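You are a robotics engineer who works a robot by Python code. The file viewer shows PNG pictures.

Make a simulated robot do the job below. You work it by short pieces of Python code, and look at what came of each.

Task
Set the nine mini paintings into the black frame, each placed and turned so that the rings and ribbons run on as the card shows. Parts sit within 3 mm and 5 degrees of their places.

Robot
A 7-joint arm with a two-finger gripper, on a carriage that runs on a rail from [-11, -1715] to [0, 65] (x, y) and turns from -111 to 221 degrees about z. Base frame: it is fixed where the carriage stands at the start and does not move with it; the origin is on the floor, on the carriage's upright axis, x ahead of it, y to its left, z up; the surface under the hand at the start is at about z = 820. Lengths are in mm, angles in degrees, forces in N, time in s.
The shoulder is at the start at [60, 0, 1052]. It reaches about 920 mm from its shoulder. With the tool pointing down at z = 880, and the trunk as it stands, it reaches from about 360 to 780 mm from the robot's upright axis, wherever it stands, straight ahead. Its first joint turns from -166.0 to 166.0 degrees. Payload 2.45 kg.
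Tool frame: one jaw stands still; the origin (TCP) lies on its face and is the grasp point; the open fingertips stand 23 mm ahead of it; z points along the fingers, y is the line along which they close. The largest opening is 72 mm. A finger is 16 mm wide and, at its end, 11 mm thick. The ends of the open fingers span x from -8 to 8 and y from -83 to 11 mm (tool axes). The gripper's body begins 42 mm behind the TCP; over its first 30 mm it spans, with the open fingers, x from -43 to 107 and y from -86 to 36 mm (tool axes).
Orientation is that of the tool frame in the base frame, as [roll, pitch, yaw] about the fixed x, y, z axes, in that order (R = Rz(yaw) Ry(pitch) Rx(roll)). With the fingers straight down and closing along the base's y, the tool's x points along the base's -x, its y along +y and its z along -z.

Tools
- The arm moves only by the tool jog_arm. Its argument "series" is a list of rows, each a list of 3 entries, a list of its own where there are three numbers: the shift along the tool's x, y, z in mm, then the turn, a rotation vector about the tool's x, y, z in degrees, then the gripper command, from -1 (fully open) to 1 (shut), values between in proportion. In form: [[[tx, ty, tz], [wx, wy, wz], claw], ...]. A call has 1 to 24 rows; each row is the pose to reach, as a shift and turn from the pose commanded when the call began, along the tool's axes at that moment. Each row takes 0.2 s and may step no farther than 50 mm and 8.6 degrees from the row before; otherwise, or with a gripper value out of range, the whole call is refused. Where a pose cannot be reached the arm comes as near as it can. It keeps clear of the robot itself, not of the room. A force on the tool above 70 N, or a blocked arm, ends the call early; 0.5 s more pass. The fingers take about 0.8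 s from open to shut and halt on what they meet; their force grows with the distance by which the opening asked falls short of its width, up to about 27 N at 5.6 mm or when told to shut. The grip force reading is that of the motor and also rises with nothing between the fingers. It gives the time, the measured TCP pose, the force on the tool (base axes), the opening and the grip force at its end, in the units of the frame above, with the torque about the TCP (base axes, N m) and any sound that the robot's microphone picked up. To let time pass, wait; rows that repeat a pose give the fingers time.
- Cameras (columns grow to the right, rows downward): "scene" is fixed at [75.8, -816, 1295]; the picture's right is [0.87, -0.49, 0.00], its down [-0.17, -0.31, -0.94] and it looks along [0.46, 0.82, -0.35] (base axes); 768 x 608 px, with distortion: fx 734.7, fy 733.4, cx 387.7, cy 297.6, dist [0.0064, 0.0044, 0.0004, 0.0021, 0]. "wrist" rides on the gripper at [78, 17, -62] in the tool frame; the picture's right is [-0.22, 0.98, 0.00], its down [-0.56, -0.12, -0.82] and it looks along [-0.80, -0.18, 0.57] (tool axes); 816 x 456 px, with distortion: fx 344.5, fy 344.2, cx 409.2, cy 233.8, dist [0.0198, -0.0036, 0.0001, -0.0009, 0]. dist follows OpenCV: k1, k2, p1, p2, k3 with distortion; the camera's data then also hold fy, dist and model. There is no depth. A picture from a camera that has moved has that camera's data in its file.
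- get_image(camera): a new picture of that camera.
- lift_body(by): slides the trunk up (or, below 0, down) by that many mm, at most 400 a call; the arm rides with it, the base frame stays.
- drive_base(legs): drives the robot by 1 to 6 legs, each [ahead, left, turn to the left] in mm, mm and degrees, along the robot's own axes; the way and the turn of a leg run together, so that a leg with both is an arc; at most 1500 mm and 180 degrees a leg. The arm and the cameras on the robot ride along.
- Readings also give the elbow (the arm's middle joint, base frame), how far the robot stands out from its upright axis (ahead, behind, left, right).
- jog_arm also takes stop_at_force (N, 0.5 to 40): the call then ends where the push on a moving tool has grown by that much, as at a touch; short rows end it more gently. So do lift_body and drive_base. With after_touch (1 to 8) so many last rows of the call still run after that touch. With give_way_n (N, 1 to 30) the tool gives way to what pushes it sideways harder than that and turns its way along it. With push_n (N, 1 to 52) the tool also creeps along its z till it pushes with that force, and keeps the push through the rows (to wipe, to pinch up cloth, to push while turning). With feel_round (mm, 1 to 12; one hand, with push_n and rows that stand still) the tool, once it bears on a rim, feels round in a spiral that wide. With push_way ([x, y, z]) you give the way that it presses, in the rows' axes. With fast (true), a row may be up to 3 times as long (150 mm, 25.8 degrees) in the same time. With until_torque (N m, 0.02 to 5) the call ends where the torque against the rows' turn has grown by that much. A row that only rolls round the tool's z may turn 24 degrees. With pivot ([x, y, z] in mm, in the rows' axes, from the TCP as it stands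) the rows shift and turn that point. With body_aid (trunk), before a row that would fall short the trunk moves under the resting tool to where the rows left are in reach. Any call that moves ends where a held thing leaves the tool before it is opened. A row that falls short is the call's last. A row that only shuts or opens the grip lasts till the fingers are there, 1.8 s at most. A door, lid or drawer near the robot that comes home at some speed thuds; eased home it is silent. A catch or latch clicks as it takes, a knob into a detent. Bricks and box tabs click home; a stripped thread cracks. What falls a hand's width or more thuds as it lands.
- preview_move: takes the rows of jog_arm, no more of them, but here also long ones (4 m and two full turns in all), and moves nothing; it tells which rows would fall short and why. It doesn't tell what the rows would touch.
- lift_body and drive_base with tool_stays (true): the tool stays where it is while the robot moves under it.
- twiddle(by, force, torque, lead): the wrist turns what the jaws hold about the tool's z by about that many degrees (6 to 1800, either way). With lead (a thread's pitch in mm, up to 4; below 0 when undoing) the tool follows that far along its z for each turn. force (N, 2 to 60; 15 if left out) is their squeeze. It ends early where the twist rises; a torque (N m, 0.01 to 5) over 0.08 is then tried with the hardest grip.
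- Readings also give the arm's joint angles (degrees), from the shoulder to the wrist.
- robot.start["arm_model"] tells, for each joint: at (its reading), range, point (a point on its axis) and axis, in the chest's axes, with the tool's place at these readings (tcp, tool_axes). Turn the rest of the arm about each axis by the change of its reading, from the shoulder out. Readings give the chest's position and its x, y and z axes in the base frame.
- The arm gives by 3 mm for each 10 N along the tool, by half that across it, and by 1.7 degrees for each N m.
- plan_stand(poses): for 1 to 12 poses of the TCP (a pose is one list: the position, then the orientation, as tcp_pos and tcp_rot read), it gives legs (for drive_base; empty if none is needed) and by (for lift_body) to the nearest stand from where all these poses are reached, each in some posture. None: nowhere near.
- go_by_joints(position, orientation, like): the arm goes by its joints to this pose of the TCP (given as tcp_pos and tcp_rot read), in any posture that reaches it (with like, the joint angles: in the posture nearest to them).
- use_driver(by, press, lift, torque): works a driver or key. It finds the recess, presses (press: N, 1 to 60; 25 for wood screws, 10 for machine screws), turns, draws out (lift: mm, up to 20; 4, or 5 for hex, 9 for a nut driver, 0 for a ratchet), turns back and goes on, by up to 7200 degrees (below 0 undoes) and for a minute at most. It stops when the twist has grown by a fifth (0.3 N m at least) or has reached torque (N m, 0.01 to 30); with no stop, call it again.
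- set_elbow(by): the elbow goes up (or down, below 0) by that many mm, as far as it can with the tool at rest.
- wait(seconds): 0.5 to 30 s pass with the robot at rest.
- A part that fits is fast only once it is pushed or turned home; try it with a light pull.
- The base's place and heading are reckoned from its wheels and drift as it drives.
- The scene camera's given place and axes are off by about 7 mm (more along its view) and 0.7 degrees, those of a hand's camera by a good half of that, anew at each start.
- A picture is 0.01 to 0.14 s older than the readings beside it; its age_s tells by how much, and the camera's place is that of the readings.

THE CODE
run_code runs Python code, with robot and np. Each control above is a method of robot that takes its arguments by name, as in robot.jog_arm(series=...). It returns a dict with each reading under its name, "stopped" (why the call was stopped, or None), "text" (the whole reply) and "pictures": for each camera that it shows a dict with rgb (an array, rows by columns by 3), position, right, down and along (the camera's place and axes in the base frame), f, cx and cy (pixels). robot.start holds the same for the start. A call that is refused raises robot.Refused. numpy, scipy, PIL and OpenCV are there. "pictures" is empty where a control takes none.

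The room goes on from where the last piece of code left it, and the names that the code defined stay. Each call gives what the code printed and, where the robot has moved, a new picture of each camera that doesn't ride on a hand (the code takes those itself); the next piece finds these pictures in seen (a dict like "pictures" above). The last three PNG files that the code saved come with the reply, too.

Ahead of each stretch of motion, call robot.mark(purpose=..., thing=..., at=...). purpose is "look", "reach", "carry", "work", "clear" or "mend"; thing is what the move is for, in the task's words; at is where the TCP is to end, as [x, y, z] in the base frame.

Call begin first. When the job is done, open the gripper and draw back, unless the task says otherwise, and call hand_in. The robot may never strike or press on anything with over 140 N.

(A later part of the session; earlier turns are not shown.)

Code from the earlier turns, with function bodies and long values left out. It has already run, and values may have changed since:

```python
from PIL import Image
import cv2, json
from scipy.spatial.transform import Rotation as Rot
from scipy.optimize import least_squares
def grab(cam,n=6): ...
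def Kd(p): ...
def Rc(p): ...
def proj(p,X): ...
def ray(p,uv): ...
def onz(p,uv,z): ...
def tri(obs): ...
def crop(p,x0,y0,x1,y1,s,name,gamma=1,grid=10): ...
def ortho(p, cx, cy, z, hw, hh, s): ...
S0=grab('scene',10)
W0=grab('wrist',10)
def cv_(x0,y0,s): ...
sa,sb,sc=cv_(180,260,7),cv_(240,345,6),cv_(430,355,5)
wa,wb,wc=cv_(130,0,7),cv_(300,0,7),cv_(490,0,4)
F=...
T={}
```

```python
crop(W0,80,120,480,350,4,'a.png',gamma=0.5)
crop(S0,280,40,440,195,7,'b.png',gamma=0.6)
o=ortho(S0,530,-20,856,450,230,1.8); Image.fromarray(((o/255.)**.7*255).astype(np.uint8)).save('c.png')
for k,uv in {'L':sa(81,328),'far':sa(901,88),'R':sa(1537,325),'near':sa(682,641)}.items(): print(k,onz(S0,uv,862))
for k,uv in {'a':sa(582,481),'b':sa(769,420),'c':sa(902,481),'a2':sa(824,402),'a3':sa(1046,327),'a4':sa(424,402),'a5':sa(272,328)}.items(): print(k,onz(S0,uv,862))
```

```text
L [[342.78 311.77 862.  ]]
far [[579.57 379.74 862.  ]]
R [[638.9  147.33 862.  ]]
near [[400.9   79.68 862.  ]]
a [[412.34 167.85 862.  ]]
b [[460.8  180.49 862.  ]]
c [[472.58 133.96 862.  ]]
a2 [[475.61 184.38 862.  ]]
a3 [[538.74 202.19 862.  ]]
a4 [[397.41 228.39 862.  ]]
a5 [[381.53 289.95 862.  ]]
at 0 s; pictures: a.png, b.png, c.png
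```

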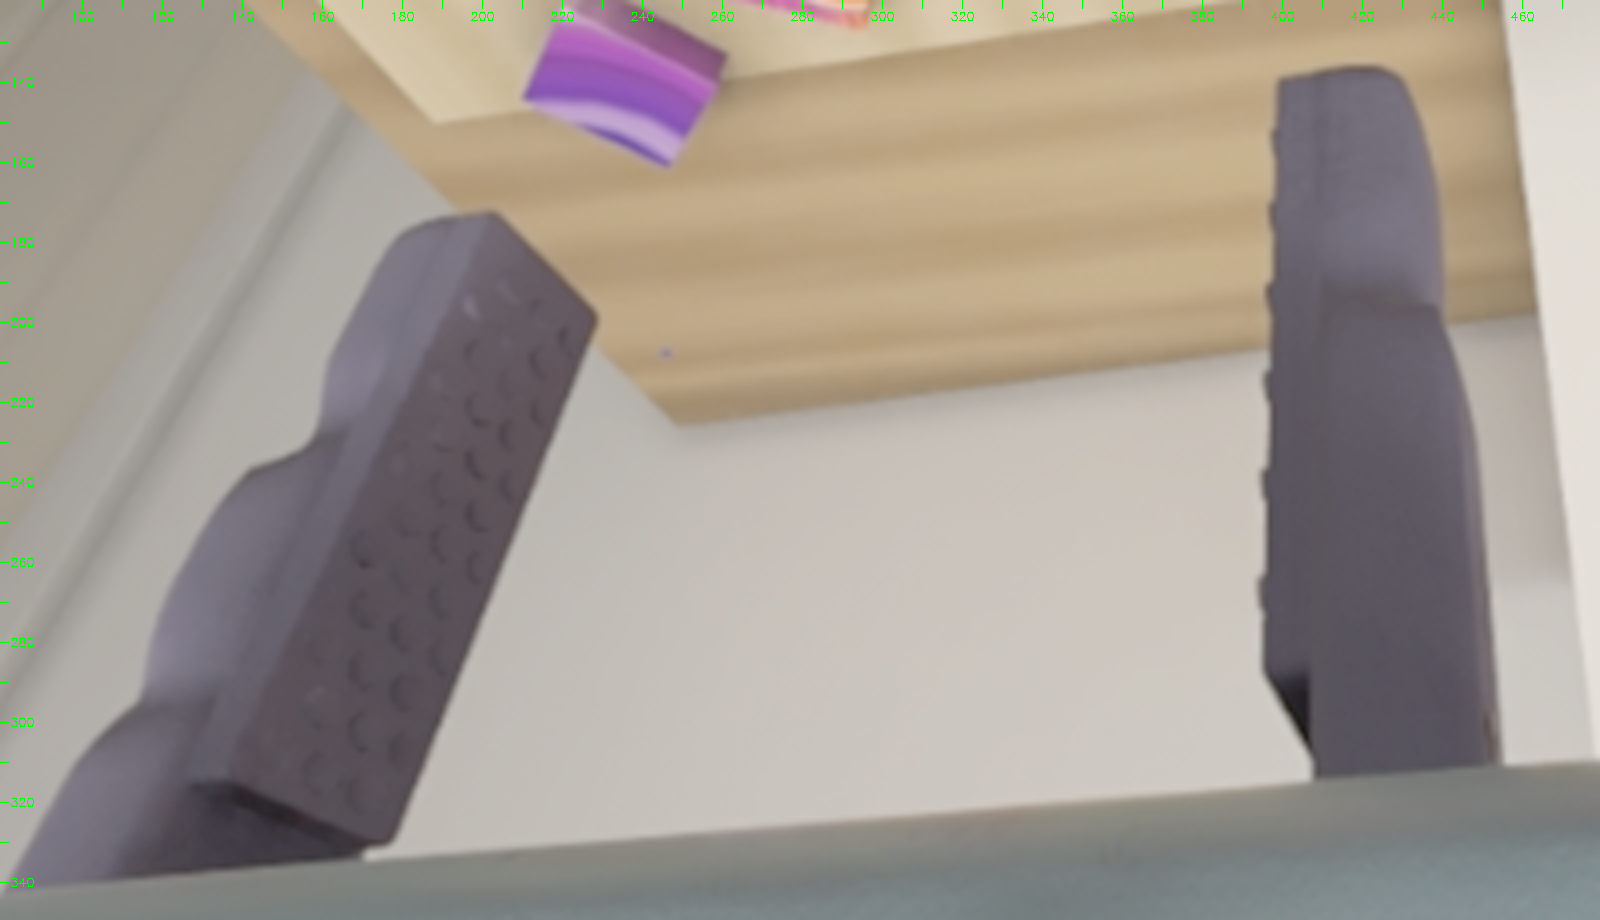

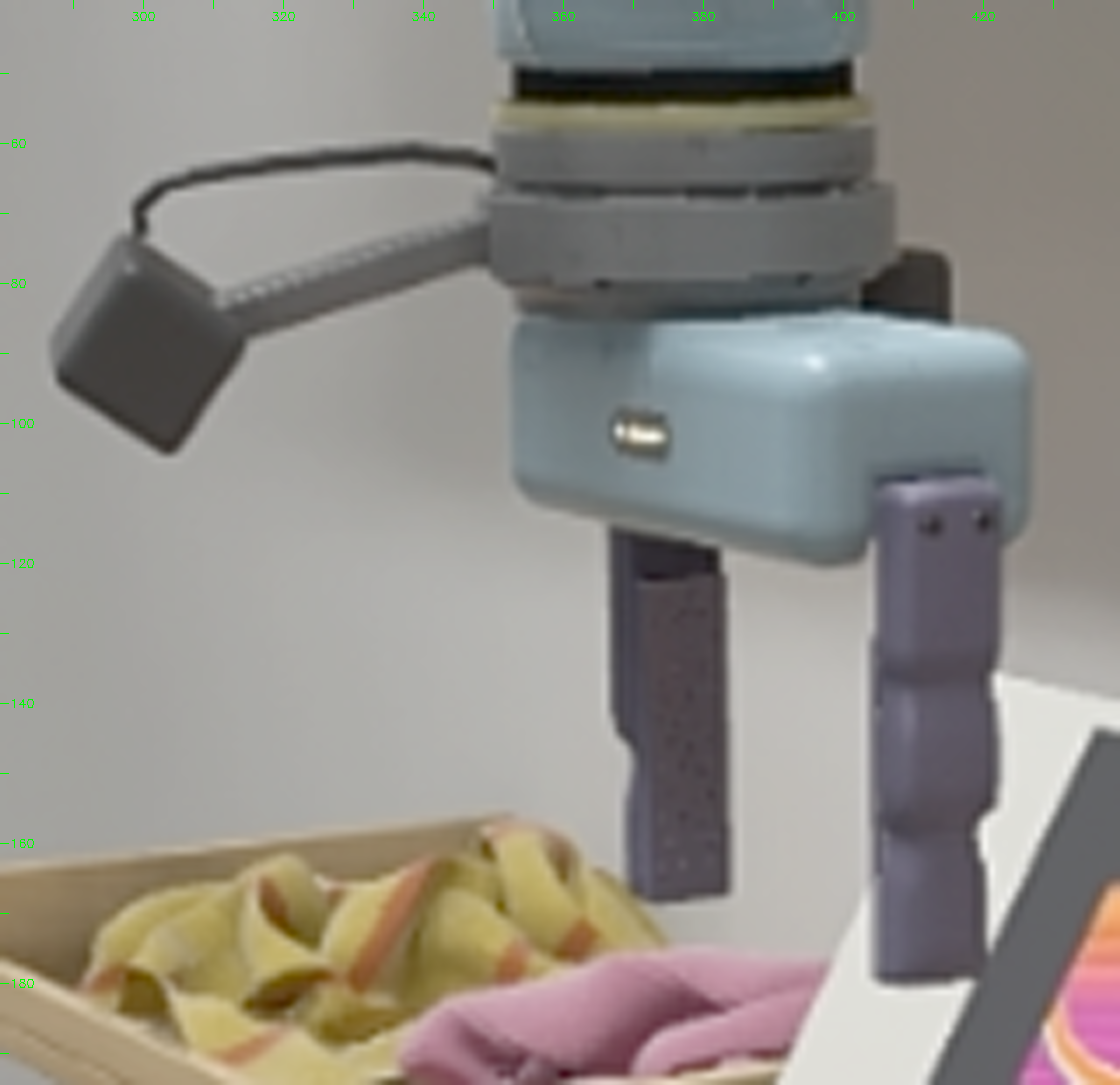

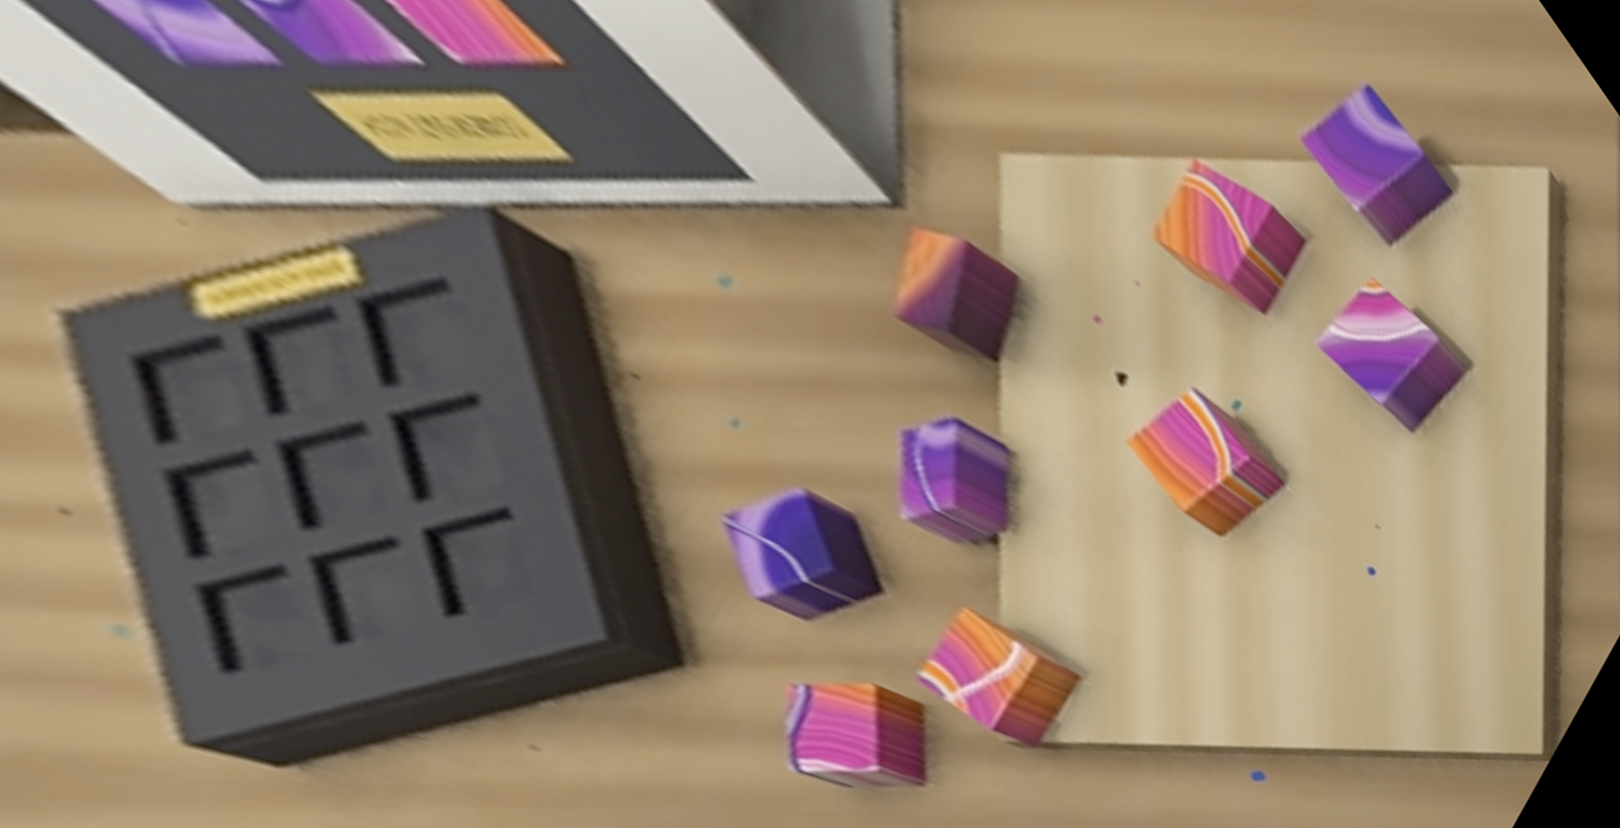

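```python
def undist(p,uv):
    K,d=Kd(p); return cv2.undistortPointsIter(np.asarray(uv,float).reshape(-1,1,2),K,d,None,None,(3,50,1e-9)).reshape(-1,2)
def rect(p,quad,N):
    n=undist(p,quad).astype(np.float32)
    H=cv2.getPerspectiveTransform(np.float32([[0,0],[1,0],[1,1],[0,1]]),n)
    v,u=(np.mgrid[0:N,0:N]+.5)/N
    q=np.stack([u,v,np.ones_like(u)],-1)@H.T
    m=proj(p,p['position']+ (q/q[...,2:])@Rc(p)*100).astype(np.float32)
    return cv2.remap(p['rgb'],m[...,0],m[...,1],cv2.INTER_CUBIC)
# card upright: TL,TR,BR,BL of the tile grid
cardq=[wc(1206,1073),wc(330,1146),wc(224,441),wc(1044,294)]
card=rect(W0,cardq,704)
Image.fromarray(card).save('a.png')
names='ABCDEFGHI'
tile={n:cv2.resize(card[(i//3)*256:(i//3)*256+192,(i%3)*256:(i%3)*256+192],(160,160),interpolation=cv2.INTER_AREA) for i,n in enumerate(names)}
Q={'A':[sb(1213,592),sb(1293,461),sb(1533,508),sb(1466,640)],
'B':[sb(381,495),sb(432,367),sb(664,377),sb(637,505)],
'G':[sb(449,152),sb(600,79),sb(749,139),sb(602,207)],
'H':[sb(796,255),sb(991,203),sb(1090,247),sb(891,302)],
'I':[sb(74,287),sb(280,233),sb(372,323),sb(162,381)]}
for n in 'CDEF': Q[n]=[F[f'{n}{i}'][0] for i in (1,2,3,4)]
QS={};rows=[];ROLL={}
for n in names:
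    sc_=[]
    for k in range(4):
        r=rect(S0,np.roll(Q[n],-k,0),160).astype(float)
        for m in names: sc_.append((np.abs(cv2.GaussianBlur(r,(0,0),3)-cv2.GaussianBlur(tile[m].astype(float),(0,0),3))[8:-8,8:-8].mean().round(1),m,k))
    sc_.sort(); print(n,sc_[:3]); k=sc_[0][2]; ROLL[n]=k; QS[n]=np.roll(Q[n],-k,0)
    rows.append(np.vstack([tile[n],rect(S0,QS[n],160)]))
Image.fromarray(np.hstack(rows)).save('b.png')
```

```text
A [(np.float64(11.9), 'A', 0), (np.float64(24.9), 'F', 3), (np.float64(25.9), 'I', 3)]
B [(np.float64(11.9), 'B', 2), (np.float64(22.9), 'F', 1), (np.float64(26.1), 'A', 2)]
C [(np.float64(15.7), 'C', 3), (np.float64(40.2), 'C', 0), (np.float64(41.7), 'C', 2)]
D [(np.float64(9.7), 'D', 0), (np.float64(23.6), 'H', 3), (np.float64(24.4), 'H', 2)]
E [(np.float64(14.7), 'E', 1), (np.float64(35.4), 'D', 0), (np.float64(36.1), 'H', 3)]
F [(np.float64(13.5), 'F', 0), (np.float64(26.3), 'A', 1), (np.float64(27.1), 'I', 0)]
G [(np.float64(14.5), 'G', 2), (np.float64(36.9), 'H', 1), (np.float64(38.7), 'H', 3)]
H [(np.float64(9.7), 'H', 2), (np.float64(20.5), 'D', 3), (np.float64(23.8), 'D', 0)]
I [(np.float64(6.4), 'I', 0), (np.float64(25.3), 'I', 3), (np.float64(26.4), 'I', 1)]
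at 0 s; pictures: a.png, b.png
```

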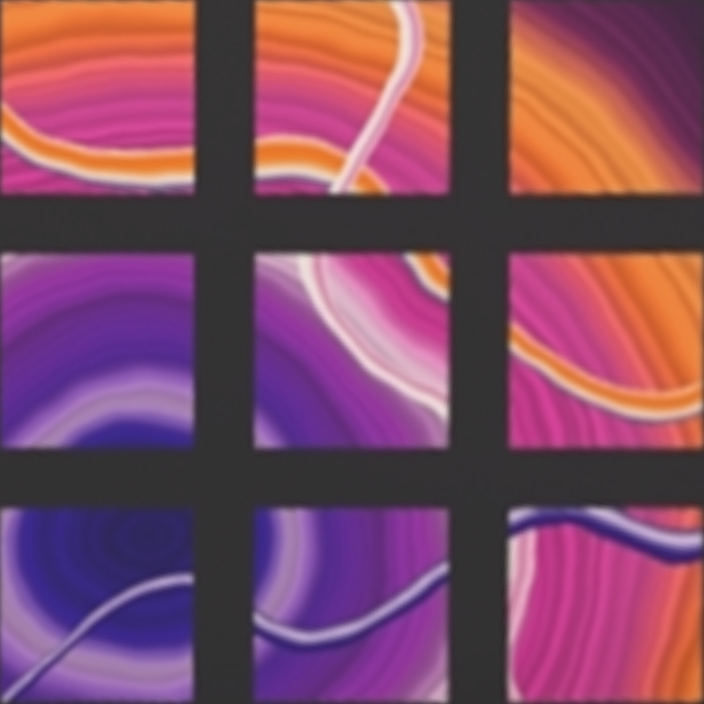

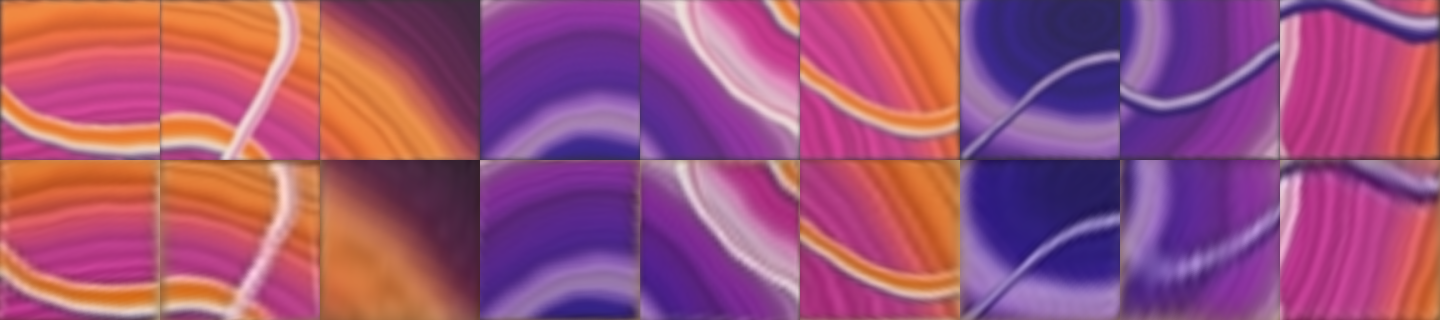

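```python
import copy
def Rz(a): return Rot.from_euler('z',a,degrees=True).as_matrix()
def rv(v): return Rot.from_rotvec(np.radians(v)).as_matrix()
def eul(e): return Rot.from_euler('xyz',e,degrees=True).as_matrix()
R0=eul(robot.start['tcp_rot']); 
RCT=Rc(W0)@R0           # rows: camera axes in the tool frame
print(RCT, R0.T@(W0['position']-robot.start['tcp_pos']))
PCT=np.array([78,17,-62.])
P={'cs':np.zeros(6),'cw':np.zeros(6),'sz':np.array([48.,18.]),'zT':np.array([832.]),'zB':np.array([840.]),
 'fr':np.array([490,230,106,860.]),'frd':np.array([240,122,124,64,50,4.]), # width, up, down, pitch, pocket, depth
 'bd':np.array([530,-260,-1,325,305.]),'cd':np.array([760,140,960,0,0,0.]),'cdd':np.array([240,122,124,64,48.])}
PRI={'cs':(np.zeros(6),np.array([6,6,9,.6,.6,.6])),'cw':(np.zeros(6),np.array([3,3,4,.35,.35,.35]))}
IM={'S0':dict(S0,cam='cs'),'W0':dict(W0,cam='cw')}
def cam(P,k):
    p=IM[k]; c=P[p['cam']]; R=Rc(p); pos=p['position']+R.T@c[:3]; R2=rv(c[3:]).T@R
    if 'n_'+k in P:
        d=P['n_'+k]; pos=pos+d[:3]; R2=R2@rv(d[3:]).T
    q=dict(p); q.update(position=pos,right=R2[0],down=R2[1],along=R2[2]); return q
SUP={'A':'zB','B':None,'C':None,'D':'zB','E':'zB','F':'zB','G':'zT','H':None,'I':'zT'}
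def ppose(P,n):
    v=P['p'+n]
    if SUP.get(n)=='fr': return np.array([v[0],v[1],P['fr'][3]-P['frd'][5]+P['sz'][1]]),Rz(v[2])
    if SUP.get(n): return np.array([v[0],v[1],P[SUP[n]][0]+P['sz'][1]]),Rz(v[2])
    return np.array([v[0],v[1],v[3]]),rv([v[4],v[5],0])@Rz(v[2])
SQ=np.array([[-1,1],[1,1],[1,-1],[-1,-1.]])
def box(hx,hy,h): return np.r_[np.c_[SQ*[hx,hy],np.zeros(4)],np.c_[SQ*[hx,hy],np.full(4,-h)]]
def cell(i,pitch): return np.array([(i%3-1)*pitch,(1-i//3)*pitch,0.])
def verts(P,o):
    if o[0]=='p':
        c,R=ppose(P,o[1:]); s,h=P['sz']; return c+box(s/2,s/2,h)@R.T
    if o=='fr':
        x,y,a,z=P['fr']; w,u,d,pi,pk,dp=P['frd']
        V=[box(w/2,(u+d)/2,z-P['zT'][0])+[0,(u-d)/2,0]]+[box(pk/2,pk/2,dp)+cell(i,pi) for i in range(9)]
        return np.vstack(V)@Rz(a).T+[x,y,z]
    if o=='bd':
        x,y,a,l,w=P['bd']; return box(l/2,w/2,P['zB'][0]-P['zT'][0])@Rz(a).T+[x,y,P['zB'][0]]
    if o=='cd':
        w,u,d,pi,pk=P['cdd']; R=rv(P['cd'][3:])@Rz(-90)@rv([55,0,0])
        V=[box(w/2,(u+d)/2,0)[:4]+[0,(u-d)/2,0]]+[box(pk/2,pk/2,0)[:4]+cell(i,pi) for i in range(9)]
        return np.vstack(V)@R.T+P['cd'][:3]
    if o[:2]=='sB': return np.r_[P[o],P['zB']][None]
    if o[:2]=='sT': return np.r_[P[o],P['zT']][None]
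    if o in FIX: return FIX[o]
FIX={}
PT=[] # (image,obj,idx,uv,sigma)
ED={} # (image,obj)->(i0,i1,uv,sigma)
for n in names:
    X=onz(S0,QS[n],855); c=X.mean(0); d=X[1]-X[0]+X[2]-X[3]; a=np.degrees(np.arctan2(d[1],d[0]))
    P['p'+n]=np.array([c[0],c[1],a]) if SUP[n] else np.array([c[0],c[1],a,855,0,0])
    for i in range(4): PT.append(('S0','p'+n,i,QS[n][i],.5))
    if n in 'CDEF':
        for i in range(4): PT.append(('W0','p'+n,(i-ROLL[n])%4,F[f'{n}{i+1}'][1],.5))
for n,i,uv in [('A',0,sb(1213,664)),('A',3,sb(1466,718)),('B',0,sb(384,569)),('B',3,sb(636,578)),('G',0,sb(451,214)),('G',3,sb(604,278)),('G',2,sb(750,203)),('H',0,sb(805,325)),('H',3,sb(900,378)),('H',2,sb(1101,322)),('I',0,sb(82,360)),('I',3,sb(167,452)),('I',2,sb(374,394)),('E',0,sc(597,684)),('E',3,sc(840,713)),('F',0,sc(577,410)),('F',3,sc(788,410)),('D',0,sc(929,511)),('D',3,sc(1161,554)),('C',0,sc(108,169)),('C',3,sc(290,146))]:
    PT.append(('S0','p'+n,4+(i-ROLL[n])%4,uv,.6))
# frame: TL = near corner (x low, y low), TR = left, BR = far, BL = right
for i,uv in [(0,sa(682,641)),(1,sa(81,328)),(2,sa(901,88)),(3,sa(1537,325)),(4,sa(690,736)),(5,sa(89,412)),(7,sa(1537,410))]: PT.append(('S0','fr',i,uv,.5))
PT+= [('W0','fr',3,wc(582,171),.5),('W0','fr',7,wc(552,130),.7)]
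for c_,(l,m,r) in {0:((582,481),(769,420),(902,481)),1:((424,402),(604,344),(724,402)),2:((272,328),(452,273),(565,327)),3:((824,402),(995,344),(1127,402)),4:((659,327),(829,273),(950,327)),5:((505,258),(672,207),(787,258)),6:((1046,327),(1205,273),(1340,327)),7:((877,258),(1036,207),(1162,258)),8:((720,193),(877,146),(994,193))}.items():
    for j,uv in zip((1,2,3),(l,m,r)): PT.append(('S0','fr',8+8*c_+j,sa(*uv),1.))
PT+=[('S0','bd',1,F['bFL'][0],.5),('W0','bd',1,F['bFL'][1],.5),('S0','bd',2,F['bFR'][0],.5),('W0','bd',2,F['bFR'][1],.5),('S0','bd',0,sb(365,522),.7),('S0','bd',3,np.array([439,603.]),1.5),('S0','bd',6,sc(1414,702),.7)]
for k in ('black','pink','pink2','teal','tealT'):
    o=('sT' if k=='tealT' else 'sB')+k; P[o]=T[k][:2].copy(); sg=.6 if k in('black','tealT') else .25
    PT+=[('S0',o,0,F[k][0],sg),('W0',o,0,F[k][1],sg)]
for i,uv in [(4,cardq[0]),(4+8+1,cardq[1]),(4+32+2,cardq[2]),(4+24+3,cardq[3]),(1,wc(206,1295)),(2,wc(76,344)),(3,wc(1188,126))]: PT.append(('W0','cd',i,uv,.7))
for i,uv in [(0,(873,288)),(1,(1076,338)),(2,(917,672)),(3,(742,566)),(4,(877,333)),(13,(1021,371)),(38,(909,613)),(31,(779,542))]: PT.append(('S0','cd',i,np.array(uv)/2-.5,1.5))
def resid(P,only=None):
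    cams={};V={};out=[]
    def C(k):
        if k not in cams: cams[k]=cam(P,k)
        return cams[k]
    def VV(o):
        if o not in V: V[o]=verts(P,o)
        return V[o]
    g={}
    for k,o,i,uv,sg in PT:
        if only is None or only(k,o): g.setdefault(k,[]).append((VV(o)[i],uv,sg))
    for k,l in g.items():
        out.append(((proj(C(k),np.array([a[0] for a in l]))-np.array([a[1] for a in l]))/np.array([a[2] for a in l])[:,None]).ravel())
    for (k,o),(i0,i1,nn,sg) in ED.items():
        if only is not None and not only(k,o): continue
        c=C(k); X=(VV(o)-c['position'])@np.array([c['right'],c['down'],c['along']]).T
        l=np.cross(X[i0],X[i1]); out.append((l[:,0]*nn[:,0]+l[:,1]*nn[:,1]+l[:,2])/np.hypot(l[:,0],l[:,1])*c['f']/sg)
    return np.concatenate(out)
EXTRA=[]
def solve(keys,only=None,verbose=True,nfev=15):
    sl={};n=0
    for k in keys: sl[k]=slice(n,n+len(P[k])); n+=len(P[k])
    x0=np.concatenate([P[k] for k in keys])
    def f(dx):
        x=x0+dx; Q_=dict(P); Q_.update({k:x[s] for k,s in sl.items()})
        r=resid(Q_,only); r=np.sign(r)*np.sqrt(2.25*np.log1p(r*r/2.25))
        return np.concatenate([r]+[(Q_[k]-PRI[k][0])/PRI[k][1] for k in keys if k in PRI]+[e(Q_) for e in EXTRA]+[dx*1e-3])
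    def jac(dx):
        f0=f(dx); return np.array([(f(dx+np.eye(n)[i]*1e-4)-f0)/1e-4 for i in range(n)]).T
    s=least_squares(f,np.zeros(n),jac=jac,max_nfev=nfev,method='lm',xtol=1e-4,ftol=1e-5)
    sd=np.sqrt(np.diag(np.linalg.inv(s.jac.T@s.jac)))
    for k,q in sl.items():
        P[k]=(x0+s.x)[q]
        if verbose: print(k,P[k],'+-',sd[q])
    if verbose: print('rms',np.sqrt(np.mean(s.fun**2)),len(s.fun))
    return {k:sd[q] for k,q in sl.items()}
import time; t=time.time(); solve(list(P),nfev=60); print(time.time()-t)
```

```text
[[-0.22  0.98  0.  ]
 [-0.56 -0.13 -0.82]
 [-0.8  -0.18  0.57]] [ 76.97  18.13 -61.6 ]
cs [ 3.61  0.95  1.42 -0.5   0.29  0.93] +- [4.32 3.84 8.52 0.1  0.25 0.14]
cw [ 0.21 -0.27 -1.55 -0.26 -0.01 -0.  ] +- [2.99 2.76 3.55 0.21 0.24 0.18]
sz [48.6 16.9] +- [0.55 0.27]
zT [821.97] +- [5.31]
zB [829.66] +- [5.08]
fr [505.52 244.3  103.21 844.29] +- [4.54 5.54 0.32 5.13]
frd [247.06 122.35 122.35  65.21  49.5    4.  ] +- [   3.15    1.48    1.5     0.81    0.77 1000.  ]
bd [ 526.31 -261.83   -1.92  333.79  314.27] +- [3.83 3.44 0.29 3.8  3.49]
cd [752.19 166.1  953.84  -0.14  -5.03  -0.54] +- [6.06 4.97 4.27 0.26 0.33 0.37]
cdd [281.01 140.42 140.13  78.86  47.44] +- [  3.86   1.89   1.86 447.2  894.4 ]
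pA [ 514.07 -234.86   37.87] +- [3.74 3.3  0.63]
pB [ 391.11 -121.91 -124.62  851.89    0.65    0.39] +- [5.01 8.55 0.94 7.14 0.88 0.93]
pC [611.36 -90.45 157.19 843.57 -12.18   0.43] +- [4.35 3.2  0.5  4.99 0.74 0.66]
pD [ 677.71 -336.41   38.22] +- [4.79 4.02 0.48]
pE [ 572.09 -341.61  -42.52] +- [4.06 3.88 0.42]
pF [ 638.24 -251.78   59.56] +- [4.47 3.5  0.48]
pG [ 471.29    8.58 -161.04] +- [3.94 3.88 0.72]
pH [ 513.14  -75.16 -183.55  837.47  -12.97   -0.3 ] +- [5.98 8.41 0.73 7.03 0.72 0.71]
pI [367.67 -18.4    1.13] +- [3.67 3.76 0.66]
sBblack [ 570.67 -175.9 ] +- [4.07 3.2 ]
sBpink [ 604.06 -163.07] +- [4.27 3.19]
sBpink2 [ 624.28 -186.94] +- [4.4  3.27]
sBteal [ 554.73 -241.66] +- [3.95 3.33]
sTtealT [637.49  66.37] +- [4.86 4.03]
rms 0.38059320046516526 382
2.6268413066864014
at 0 s; pictures: none, as the robot has not moved
```

```python
from scipy.ndimage import map_coordinates, gaussian_filter1d
def box_edges(V,C,b=0,inner=True):
    faces=[(0,1,2,3),(0,4,5,1),(1,5,6,2),(2,6,7,3),(3,7,4,0),(4,7,6,5)]
    c=V[b:b+8].mean(0); cnt={}
    for f in faces:
        q=V[[b+i for i in f]]; m=q.mean(0); n=np.cross(q[1]-q[0],q[3]-q[0]); n/=np.linalg.norm(n); n*=np.sign(n@(m-c))
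        if n@(C-m)>0:
            for i in range(4):
                e=tuple(sorted((b+f[i],b+f[(i+1)%4]))); cnt[e]=cnt.get(e,0)+1
    return [e for e,k in cnt.items() if k==1 or inner]
def edges_of(o,V,C):
    if o[0]=='p': return box_edges(V,C,inner=False)
    if o=='bd': return [(0,1),(1,2),(2,3),(3,0)]
    if o=='cd': return [(4*j+i,4*j+(i+1)%4) for j in range(10) for i in range(4)]
    if o=='fr':
        E=box_edges(V,C,inner=False)
        for j in range(9):
            if SUP[names[j]]=='fr': continue
            b=8+8*j; c=V[b:b+4].mean(0)
            for i in range(4):
                m=(V[b+i]+V[b+(i+1)%4])/2; n=(c-m)/np.linalg.norm(c-m); d=C-m; dist=np.linalg.norm(d)
                if (n@d)/dist>0.2: E+=[(b+i,b+(i+1)%4),(b+4+i,b+4+(i+1)%4)]
        return E
def hull(m,uv,val=1):
    cv2.fillConvexPoly(m,cv2.convexHull(np.round(np.clip(uv,-3000,3000)).astype(np.int32)),val)
def occl(k,o):
    c=cam(P,k); m=np.zeros(c['rgb'].shape[:2],np.uint8)
    if c['cam']=='cw':
        m[305:,:560]=1
        Rt=Rc(IM[k]).T@RCT; pt=IM[k]['position']-Rt@PCT; op=c.get('opening',72)
        bx=lambda x0,x1,y0,y1,z0,z1: np.array([[x,y,z] for x in(x0,x1) for y in(y0,y1) for z in(z0,z1)])@Rt.T+pt
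        hull(m,proj(c,bx(-10,10,-2,16,-40,26))); hull(m,proj(c,bx(-10,10,-op-16,-op+2,-40,26)))
        if c.get('held') and o!='p'+c['held']: hull(m,proj(c,bx(-27,27,-50,2,8,36)))
    for n in c.get('vis',names):
        if 'p'+n==o: continue
        V=verts(P,'p'+n); Xc=(V-c['position'])@Rc(c).T
        if (Xc[:,2]<10).any() or (np.abs(Xc[:,:2])/Xc[:,2:]>2.2).any(): continue
        if o[0]=='p' and np.linalg.norm(V.mean(0)-c['position'])>np.linalg.norm(verts(P,o).mean(0)-c['position']): continue
        hull(m,proj(c,V))
    for poly in c.get('mask',[]): hull(m,np.array(poly))
    return cv2.dilate(m,np.ones((7,7),np.uint8))
def measure(k,o,R=2.5,step=5,sg=0.6,thr=5,E=None):
    c=cam(P,k); V=verts(P,o); im=c['rgb'].astype(np.float32); H,W=im.shape[:2]; m=occl(k,o); out=[]
    for a,b in (E or edges_of(o,V,c['position'])):
        tt=np.linspace(0,1,400); X=V[a]+tt[:,None]*(V[b]-V[a]); Xc=(X-c['position'])@Rc(c).T
        ok=(Xc[:,2]>20)&(np.abs(Xc[:,0])<1.4*Xc[:,2])&(np.abs(Xc[:,1])<.8*Xc[:,2])
        if o=='fr' and a>=8: ok&=(tt>.2)&(tt<.8)
        if ok.sum()<5: continue
        uv=proj(c,X[ok]); L=np.r_[0,np.cumsum(np.linalg.norm(np.diff(uv,axis=0),axis=1))]
        if L[-1]<7: continue
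        for s in np.linspace(3.5,L[-1]-3.5,int(np.clip(L[-1]/step,1,14))):
            j=min(np.searchsorted(L,s),len(uv)-2); q=uv[j]; t=uv[j+1]-uv[j]; t/=np.linalg.norm(t); n=np.array([-t[1],t[0]])
            if not(3<q[0]<W-4 and 3<q[1]<H-4) or m[int(q[1]),int(q[0])]: continue
            d=np.arange(-R-1,R+1.01,.25); pts=q+d[:,None,None]*n+np.linspace(-1.5,1.5,4)[None,:,None]*t
            pr=np.stack([map_coordinates(im[...,ch],[pts[...,1],pts[...,0]],order=1,mode='nearest').mean(1) for ch in range(3)],1)
            g=np.linalg.norm(gaussian_filter1d(pr,2.4,axis=0,order=1,mode='nearest'),axis=1)*4
            pk=[i for i in range(4,len(d)-4) if g[i]>=g[i-1] and g[i]>g[i+1] and g[i]>thr]
            if not pk: continue
            i=max(pk,key=lambda i:g[i]*np.exp(-(d[i]/R)**2))
            dd=d[i]+.25*.5*(g[i-1]-g[i+1])/(g[i-1]-2*g[i]+g[i+1])
            out.append((a,b,q+dd*n))
    if len(out)<3: ED.pop((k,o),None); return 0
    ED[(k,o)]=(np.array([x[0] for x in out]),np.array([x[1] for x in out]),undist(c,[x[2] for x in out]),sg); UV[(k,o)]=np.array([x[2] for x in out]); return len(out)
UV={}
def show(k,name,objs=None,s=2,box_=None,gamma=.7):
    c=cam(P,k); H,W=c['rgb'].shape[:2]; x0,y0,x1,y1=box_ or (0,0,W,H)
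    im=crop(c,x0,y0,x1,y1,s,None,gamma=gamma,grid=20)
    f=lambda uv:((uv-[x0,y0]+.5)*s*16).astype(np.int32)-8
    for o in objs or [o for (kk,o) in ED if kk==k]:
        V=verts(P,o)
        for a,b in (box_edges(V,c['position']) if o[0]=='p' else edges_of(o,V,c['position'])):
            X=V[a]+np.linspace(0,1,20)[:,None]*(V[b]-V[a]); Xc=(X-c['position'])@Rc(c).T
            ok=(Xc[:,2]>20)&(np.abs(Xc[:,0])<1.6*Xc[:,2])&(np.abs(Xc[:,1])<1.*Xc[:,2])
            if ok.sum()>1: cv2.polylines(im,[f(proj(c,X[ok]))],False,(0,255,0),1,cv2.LINE_AA,4)
        if (k,o) in ED:
            for q in f(UV[(k,o)]): cv2.circle(im,tuple(int(v) for v in q),24,(255,0,0),-1,cv2.LINE_AA,4)
    Image.fromarray(im).save(name)
P['cdd'][3:]=[74.4,56.4]; P['frd'][4]=51
for it in range(2):
    for k in IM:
        for o in ['fr','bd','cd']+['p'+n for n in names]: measure(k,o,R=2.5 if it==0 else 1.5)
    sd=solve(list(P),verbose=it==1,nfev=25)
show('S0','a.png',s=3,box_=(180,130,730,608)); show('W0','b.png')
tcp0=W0['position']-R0@PCT; print(tcp0)
wf=cv_(80,120,4); sf=cv_(280,40,7)
for x,uv in [((8,0,23),wf(1279,78)),((8,-72,23),wf(495,209)),((-8,-72,23),wf(600,318))]: print(x,uv,proj(W0,tcp0+R0@x),proj(cam(P,'W0'),tcp0+R0@x))
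for x,uv in [((8,0,23),sf(650,900)),((-8,0,23),sf(731,893)),((8,-72,23),sf(872,978))]: print(x,uv,proj(S0,tcp0+R0@x),proj(cam(P,'S0'),tcp0+R0@x))
```

```text
cs [ 2.93  0.65  1.07 -0.53  0.34  0.85] +- [4.22 3.52 8.47 0.05 0.24 0.11]
cw [ 0.2  -0.21 -1.18 -0.26 -0.04 -0.08] +- [2.99 2.73 3.52 0.09 0.21 0.15]
sz [48.52 17.09] +- [0.53 0.22]
zT [822.23] +- [5.06]
zB [829.71] +- [4.97]
fr [504.75 241.32 103.41 845.13] +- [4.11 4.96 0.28 4.87]
frd [245.25 122.53 122.64  64.91  49.51   4.92] +- [2.79 1.38 1.38 0.73 0.73 0.24]
bd [ 526.21 -262.16   -1.92  334.35  314.66] +- [3.53 3.31 0.26 3.61 3.38]
cd [752.56 165.66 953.59  -0.11  -5.    -0.49] +- [5.43 4.56 4.01 0.07 0.09 0.26]
cdd [280.65 140.24 140.54  74.12  56.46] +- [3.04 1.52 1.52 0.8  0.61]
pA [ 513.42 -235.85   38.11] +- [3.48 3.18 0.5 ]
pB [ 393.18 -117.31 -124.64  848.5     0.37    0.3 ] +- [3.97 5.85 0.73 5.85 0.61 0.74]
pC [611.52 -91.08 157.28 843.58 -12.12   0.32] +- [4.08 3.1  0.4  4.86 0.51 0.5 ]
pD [ 677.84 -337.02   38.17] +- [4.48 3.96 0.4 ]
pE [ 572.34 -342.24  -42.53] +- [3.79 3.82 0.36]
pF [ 638.54 -252.4    59.59] +- [4.18 3.43 0.41]
pG [ 470.81    7.   -160.74] +- [3.54 3.3  0.67]
pH [ 510.4   -80.65 -183.61  840.27  -13.02   -0.37] +- [4.82 6.3  0.68 5.99 0.54 0.58]
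pI [367.03 -20.3    0.75] +- [3.38 3.14 0.6 ]
sBblack [ 570.85 -176.44] +- [3.81 3.12]
sBpink [ 604.22 -163.6 ] +- [3.99 3.11]
sBpink2 [ 624.46 -187.46] +- [4.11 3.19]
sBteal [ 554.94 -242.19] +- [3.68 3.26]
sTtealT [637.34  65.61] +- [4.48 3.77]
rms 0.3573671243225466 1631
[ 501.23  -54.46 1151.7 ]
(8, 0, 23) [399.25 139.  ] [405.52 143.16] [405.32 143.15]
(8, -72, 23) [203.25 171.75] [203.82 178.41] [205.56 177.69]
(-8, -72, 23) [229.5 199. ] [233.02 207.02] [234.38 206.  ]
(8, 0, 23) [372.36 168.07] [379.73 171.99] [370.92 164.47]
(-8, 0, 23) [383.93 167.07] [391.44 170.73] [382.67 163.05]
(8, -72, 23) [404.07 179.21] [411.15 182.76] [402.41 174.81]
at 0 s; pictures: a.png, b.png
```

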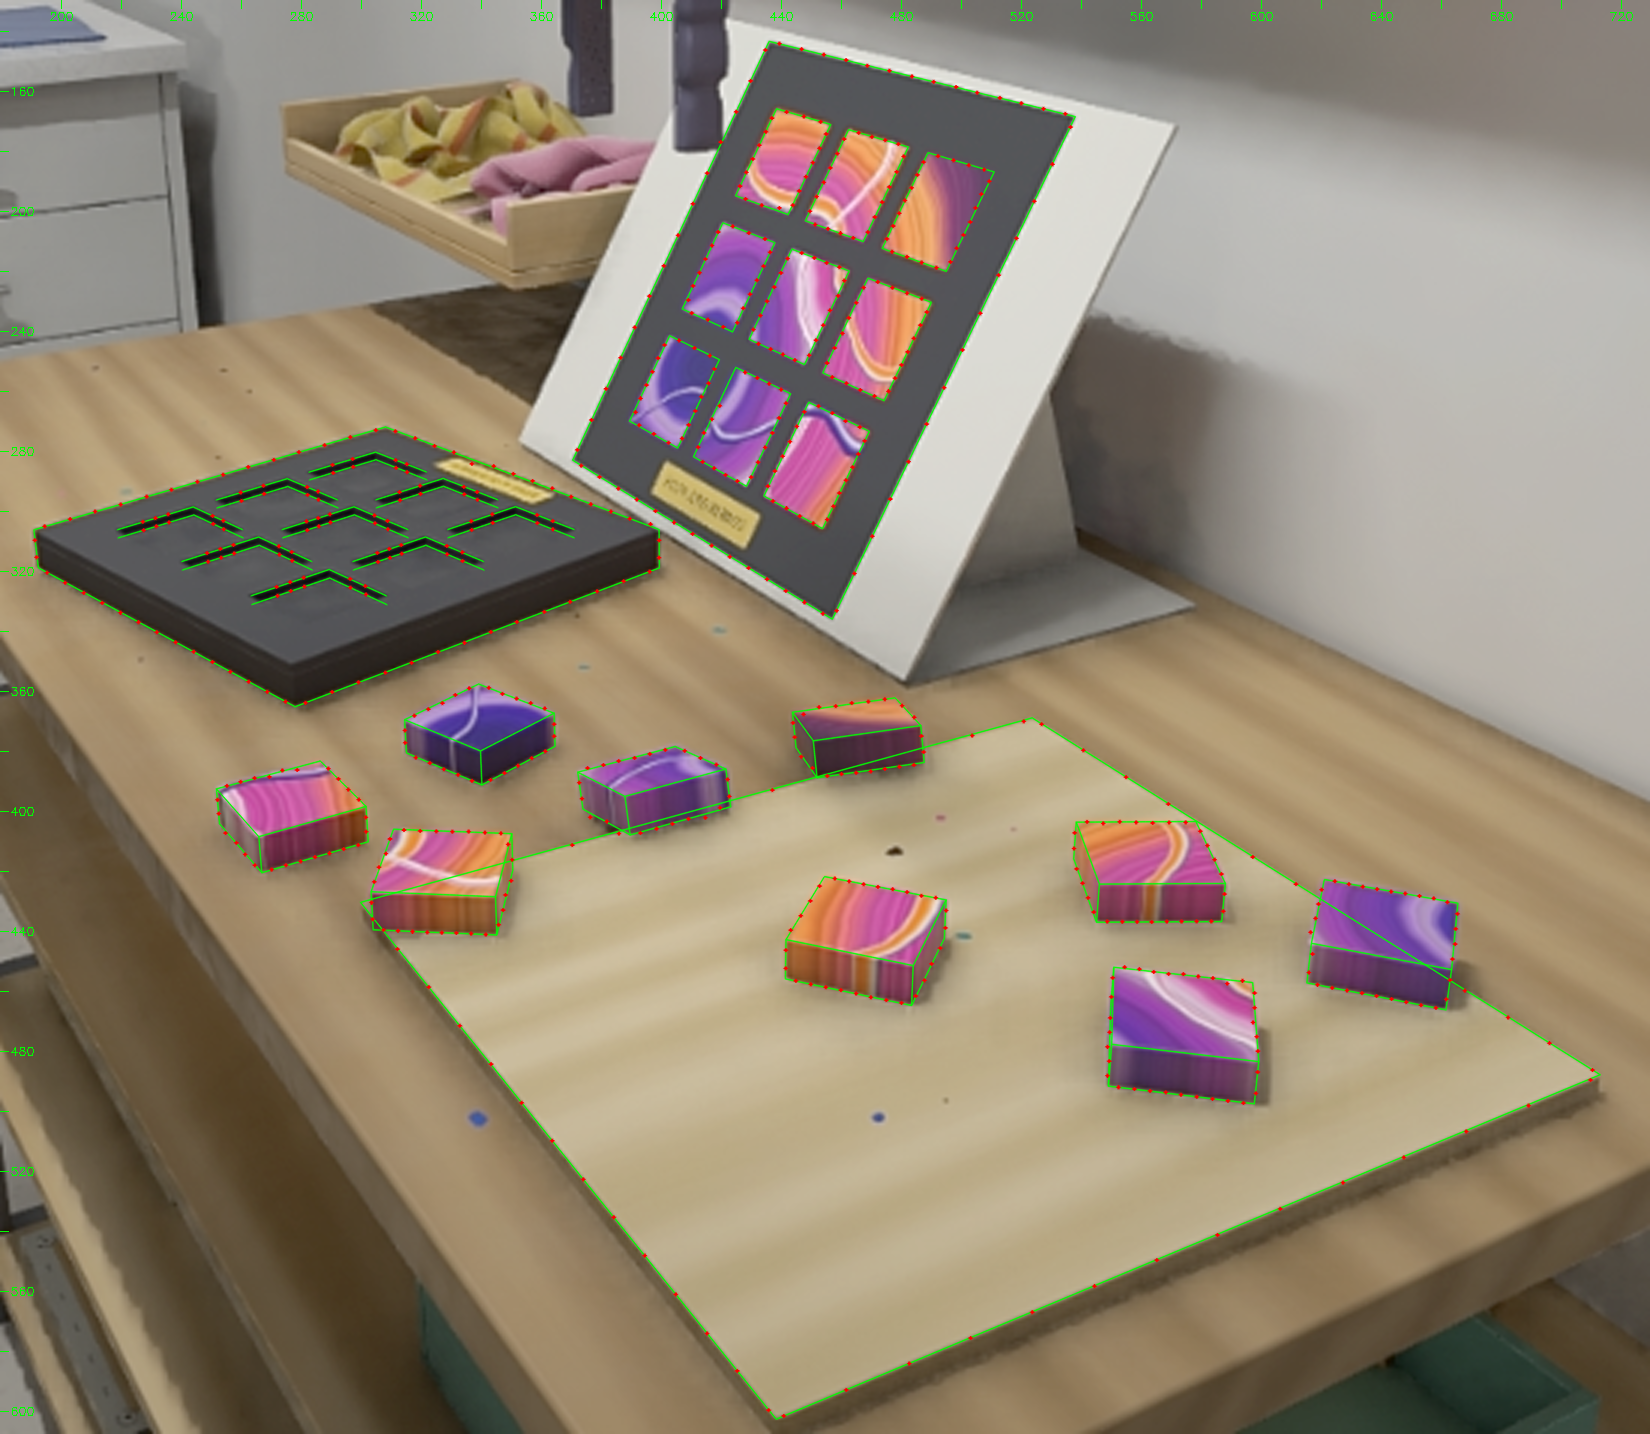

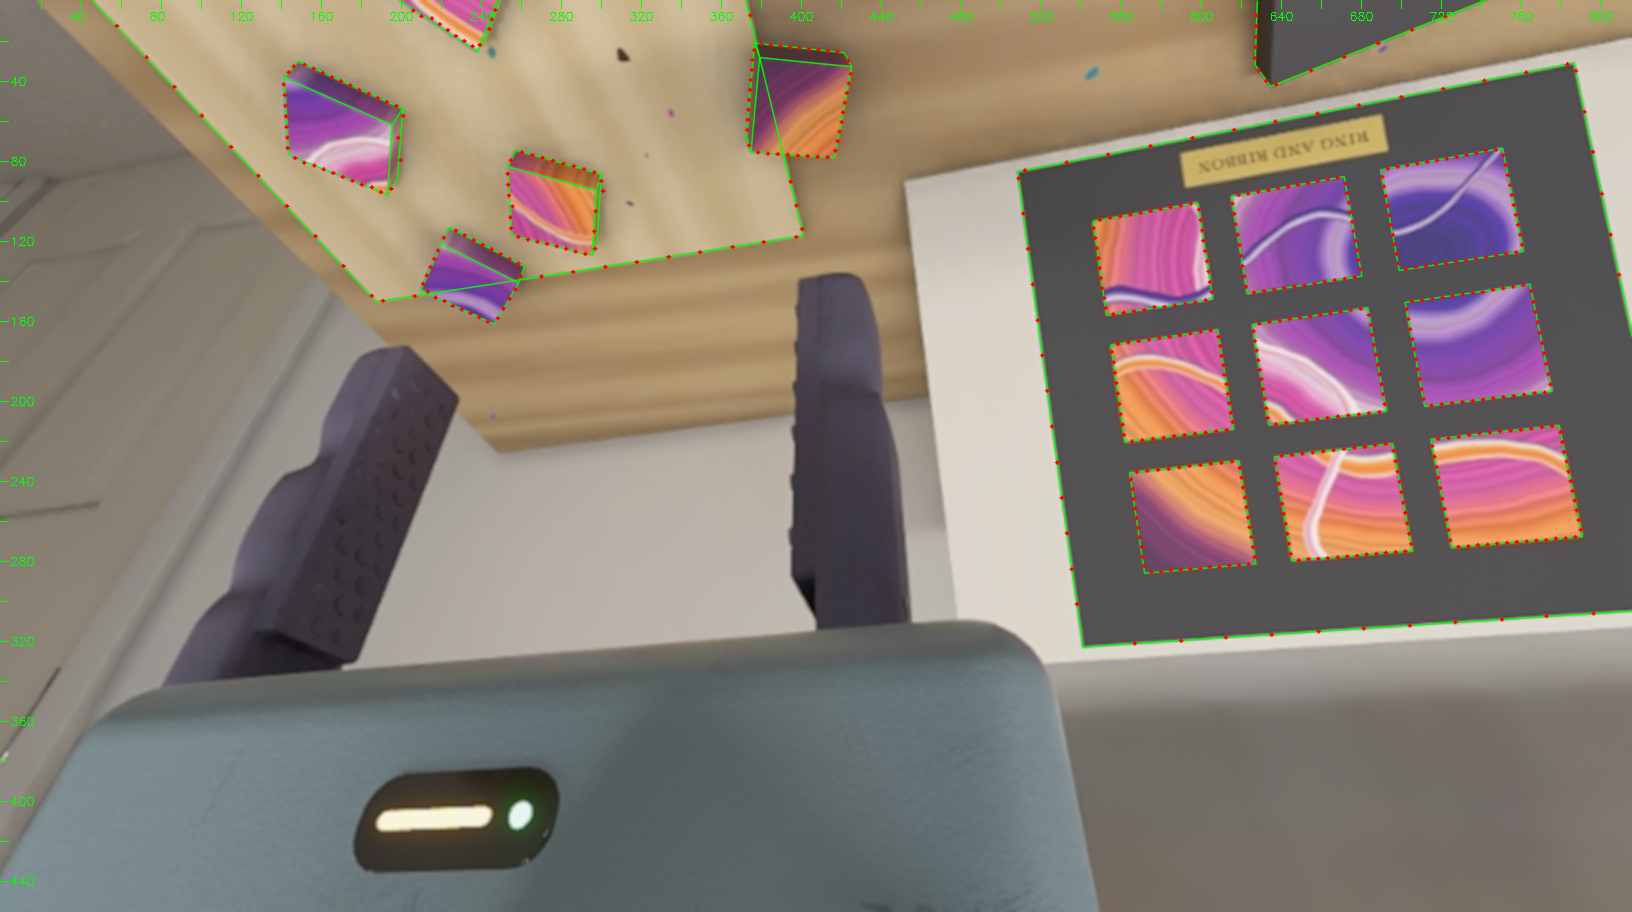

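```python
tcp0=(W0['position']-R0@PCT+np.array(robot.start['tcp_pos']))/2
FIX['tips0']=np.array([tcp0+R0@x for x in [(8,0,23),(-8,0,23),(8,-72,23),(-8,-72,23)]])
FIX['tips0w']=np.array([W0['position']-R0@PCT+R0@x for x in [(8,0,23),(-8,0,23),(8,-72,23),(-8,-72,23)]])
PT=[q for q in PT if q[1][:2] in('sB','sT')]
PT+=[('W0','tips0w',0,wf(1279,78),3),('W0','tips0w',2,wf(495,209),3),('W0','tips0w',3,wf(600,318),3),('S0','tips0',0,sf(650,900),1.5),('S0','tips0',1,sf(731,893),1.5),('S0','tips0',2,sf(872,978),1.5)]
SUP['B']='zB'; P['pB']=P['pB'][:3]
sd=solve(list(P),nfev=30)
D=np.diag([-1.,1,-1]); DEPTH=9.
def wrap(a): return (a+180)%360-180
PLAN={'F':(-30,13),'C':(67,13),'I':(-89,13),'E':(-42,103),'H':(86,13),'B':(55,-77),'A':(-52,13),'G':(19,-77),'D':(-52,13)}
def pick_pose(n,gap=1.,up=0.):
    c,R=ppose(P,n); k=round(wrap(PLAN[n][0]-P['p'+n][2])/90)*90
    Rt=R@Rz(k)@D; return c+Rt[:,1]*(P['sz'][0]/2+gap)+R[:,2]*(23-DEPTH+up),Rt
def seat(n):
    x,y,a,z=P['fr']; return np.array([x,y,z-P['frd'][5]+P['sz'][1]])+Rz(a)@cell(names.index(n),P['frd'][3]),Rz(a)
def place_nom(n,up=0.):
    c,R=seat(n); k=round(wrap(PLAN[n][1]-P['fr'][2])/90)*90
    Rt=R@Rz(k)@D; return c+Rt[:,1]*(P['sz'][0]/2)+R[:,2]*(23-DEPTH+up),Rt
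def claw(op): return float(np.clip(1-2*op/72,-1,1))
def torows(base,poses,cl):
    p0,Rb=base; cl=np.broadcast_to(cl,len(poses))
    return [[(Rb.T@(p-p0)).round(3).tolist(),np.degrees(Rot.from_matrix(Rb.T@R).as_rotvec()).round(3).tolist(),float(c)] for (p,R),c in zip(poses,cl)]
CMD=(tcp0.copy(),R0.copy())
for n in PLAN:
    a=pick_pose(n); b=place_nom(n)
    rel=Rot.from_matrix((a[1].T@ppose(P,n)[1]).T@(b[1].T@seat(n)[1])).magnitude()
    r=robot.preview_move(series=torows(CMD,[pick_pose(n,up=40),a,pick_pose(n,up=80),place_nom(n,80),b],-1))
    print(n,a[0],b[0],round(rel,3),r['text'])
```

```text
cs [ 2.81 -3.9   4.08 -0.53  0.25  0.79] +- [3.48 1.8  7.57 0.06 0.22 0.11]
cw [ 2.31  2.18 -3.82 -0.27  0.06 -0.14] +- [0.81 0.66 1.26 0.1  0.2  0.14]
sz [48.35 17.09] +- [0.46 0.22]
zT [826.98] +- [3.06]
zB [834.27] +- [2.96]
fr [503.51 242.57 103.56 849.88] +- [1.74 3.25 0.29 2.91]
frd [244.32 122.2  122.43  64.64  49.53   5.  ] +- [2.55 1.3  1.33 0.66 1.58 0.26]
bd [ 526.11 -258.91   -1.8   333.48  313.9 ] +- [1.13 1.75 0.25 3.08 2.87]
cd [750.94 168.01 957.89  -0.1   -5.01  -0.38] +- [2.85 2.65 1.93 0.07 0.1  0.24]
cdd [279.85 139.84 140.15  73.91  56.29] +- [2.58 1.29 1.29 0.68 0.52]
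pA [ 513.13 -232.77   38.26] +- [1.03 1.54 0.68]
pB [ 394.12 -112.19 -124.63] +- [1.09 1.12 0.8 ]
pC [610.91 -88.36 157.55 848.19 -11.69   0.64] +- [1.49 0.89 0.52 2.85 0.8  0.96]
pD [ 677.45 -333.41   38.17] +- [2.26 2.48 0.54]
pE [ 572.29 -338.84  -42.42] +- [1.56 2.42 0.46]
pF [ 638.17 -249.12   59.87] +- [1.81 1.75 0.56]
pG [ 470.12    9.01 -159.79] +- [1.02 1.43 1.47]
pH [ 502.08  -91.33 -185.71  852.95  -13.42   -0.4 ] +- [ 6.25 10.52  1.88  7.17  0.93  1.04]
pI [366.62 -18.51   0.14] +- [1.35 1.42 0.99]
sBblack [ 570.46 -173.44] +- [1.31 1.25]
sBpink [ 603.72 -160.58] +- [1.46 1.12]
sBpink2 [ 623.96 -184.32] +- [1.63 1.29]
sBteal [ 554.73 -239.04] +- [1.24 1.6 ]
sTtealT [636.22  68.  ] +- [1.93 1.81]
rms 0.31771117175935143 1378
F [ 650.81 -227.34  865.36] [482.69 328.91 875.97] 0.0 every row is in reach
C [587.79 -76.08 860.22] [419.85 313.76 875.97] 0.0 every row is in reach
I [391.79 -18.44 858.07] [545.53 344.06 875.97] 0.0 every row is in reach
E [ 589.27 -320.25  865.36] [480.01 236.9  875.97] 0.0 every row is in reach
H [476.93 -85.67 865.81] [560.68 281.22 875.97] 0.0 every row is in reach
B [373.4  -97.88 865.36] [464.17 233.08 875.97] 0.0 every row is in reach
A [ 532.9  -217.18  865.36] [450.15 188.08 875.97] 0.0 every row is in reach
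G [461.42  32.64 858.07] [605.   200.55 875.97] 0.0 every row is in reach
D [ 697.24 -317.86  865.36] [512.99 203.23 875.97] 0.0 every row is in reach
at 0 s; pictures: scene
```

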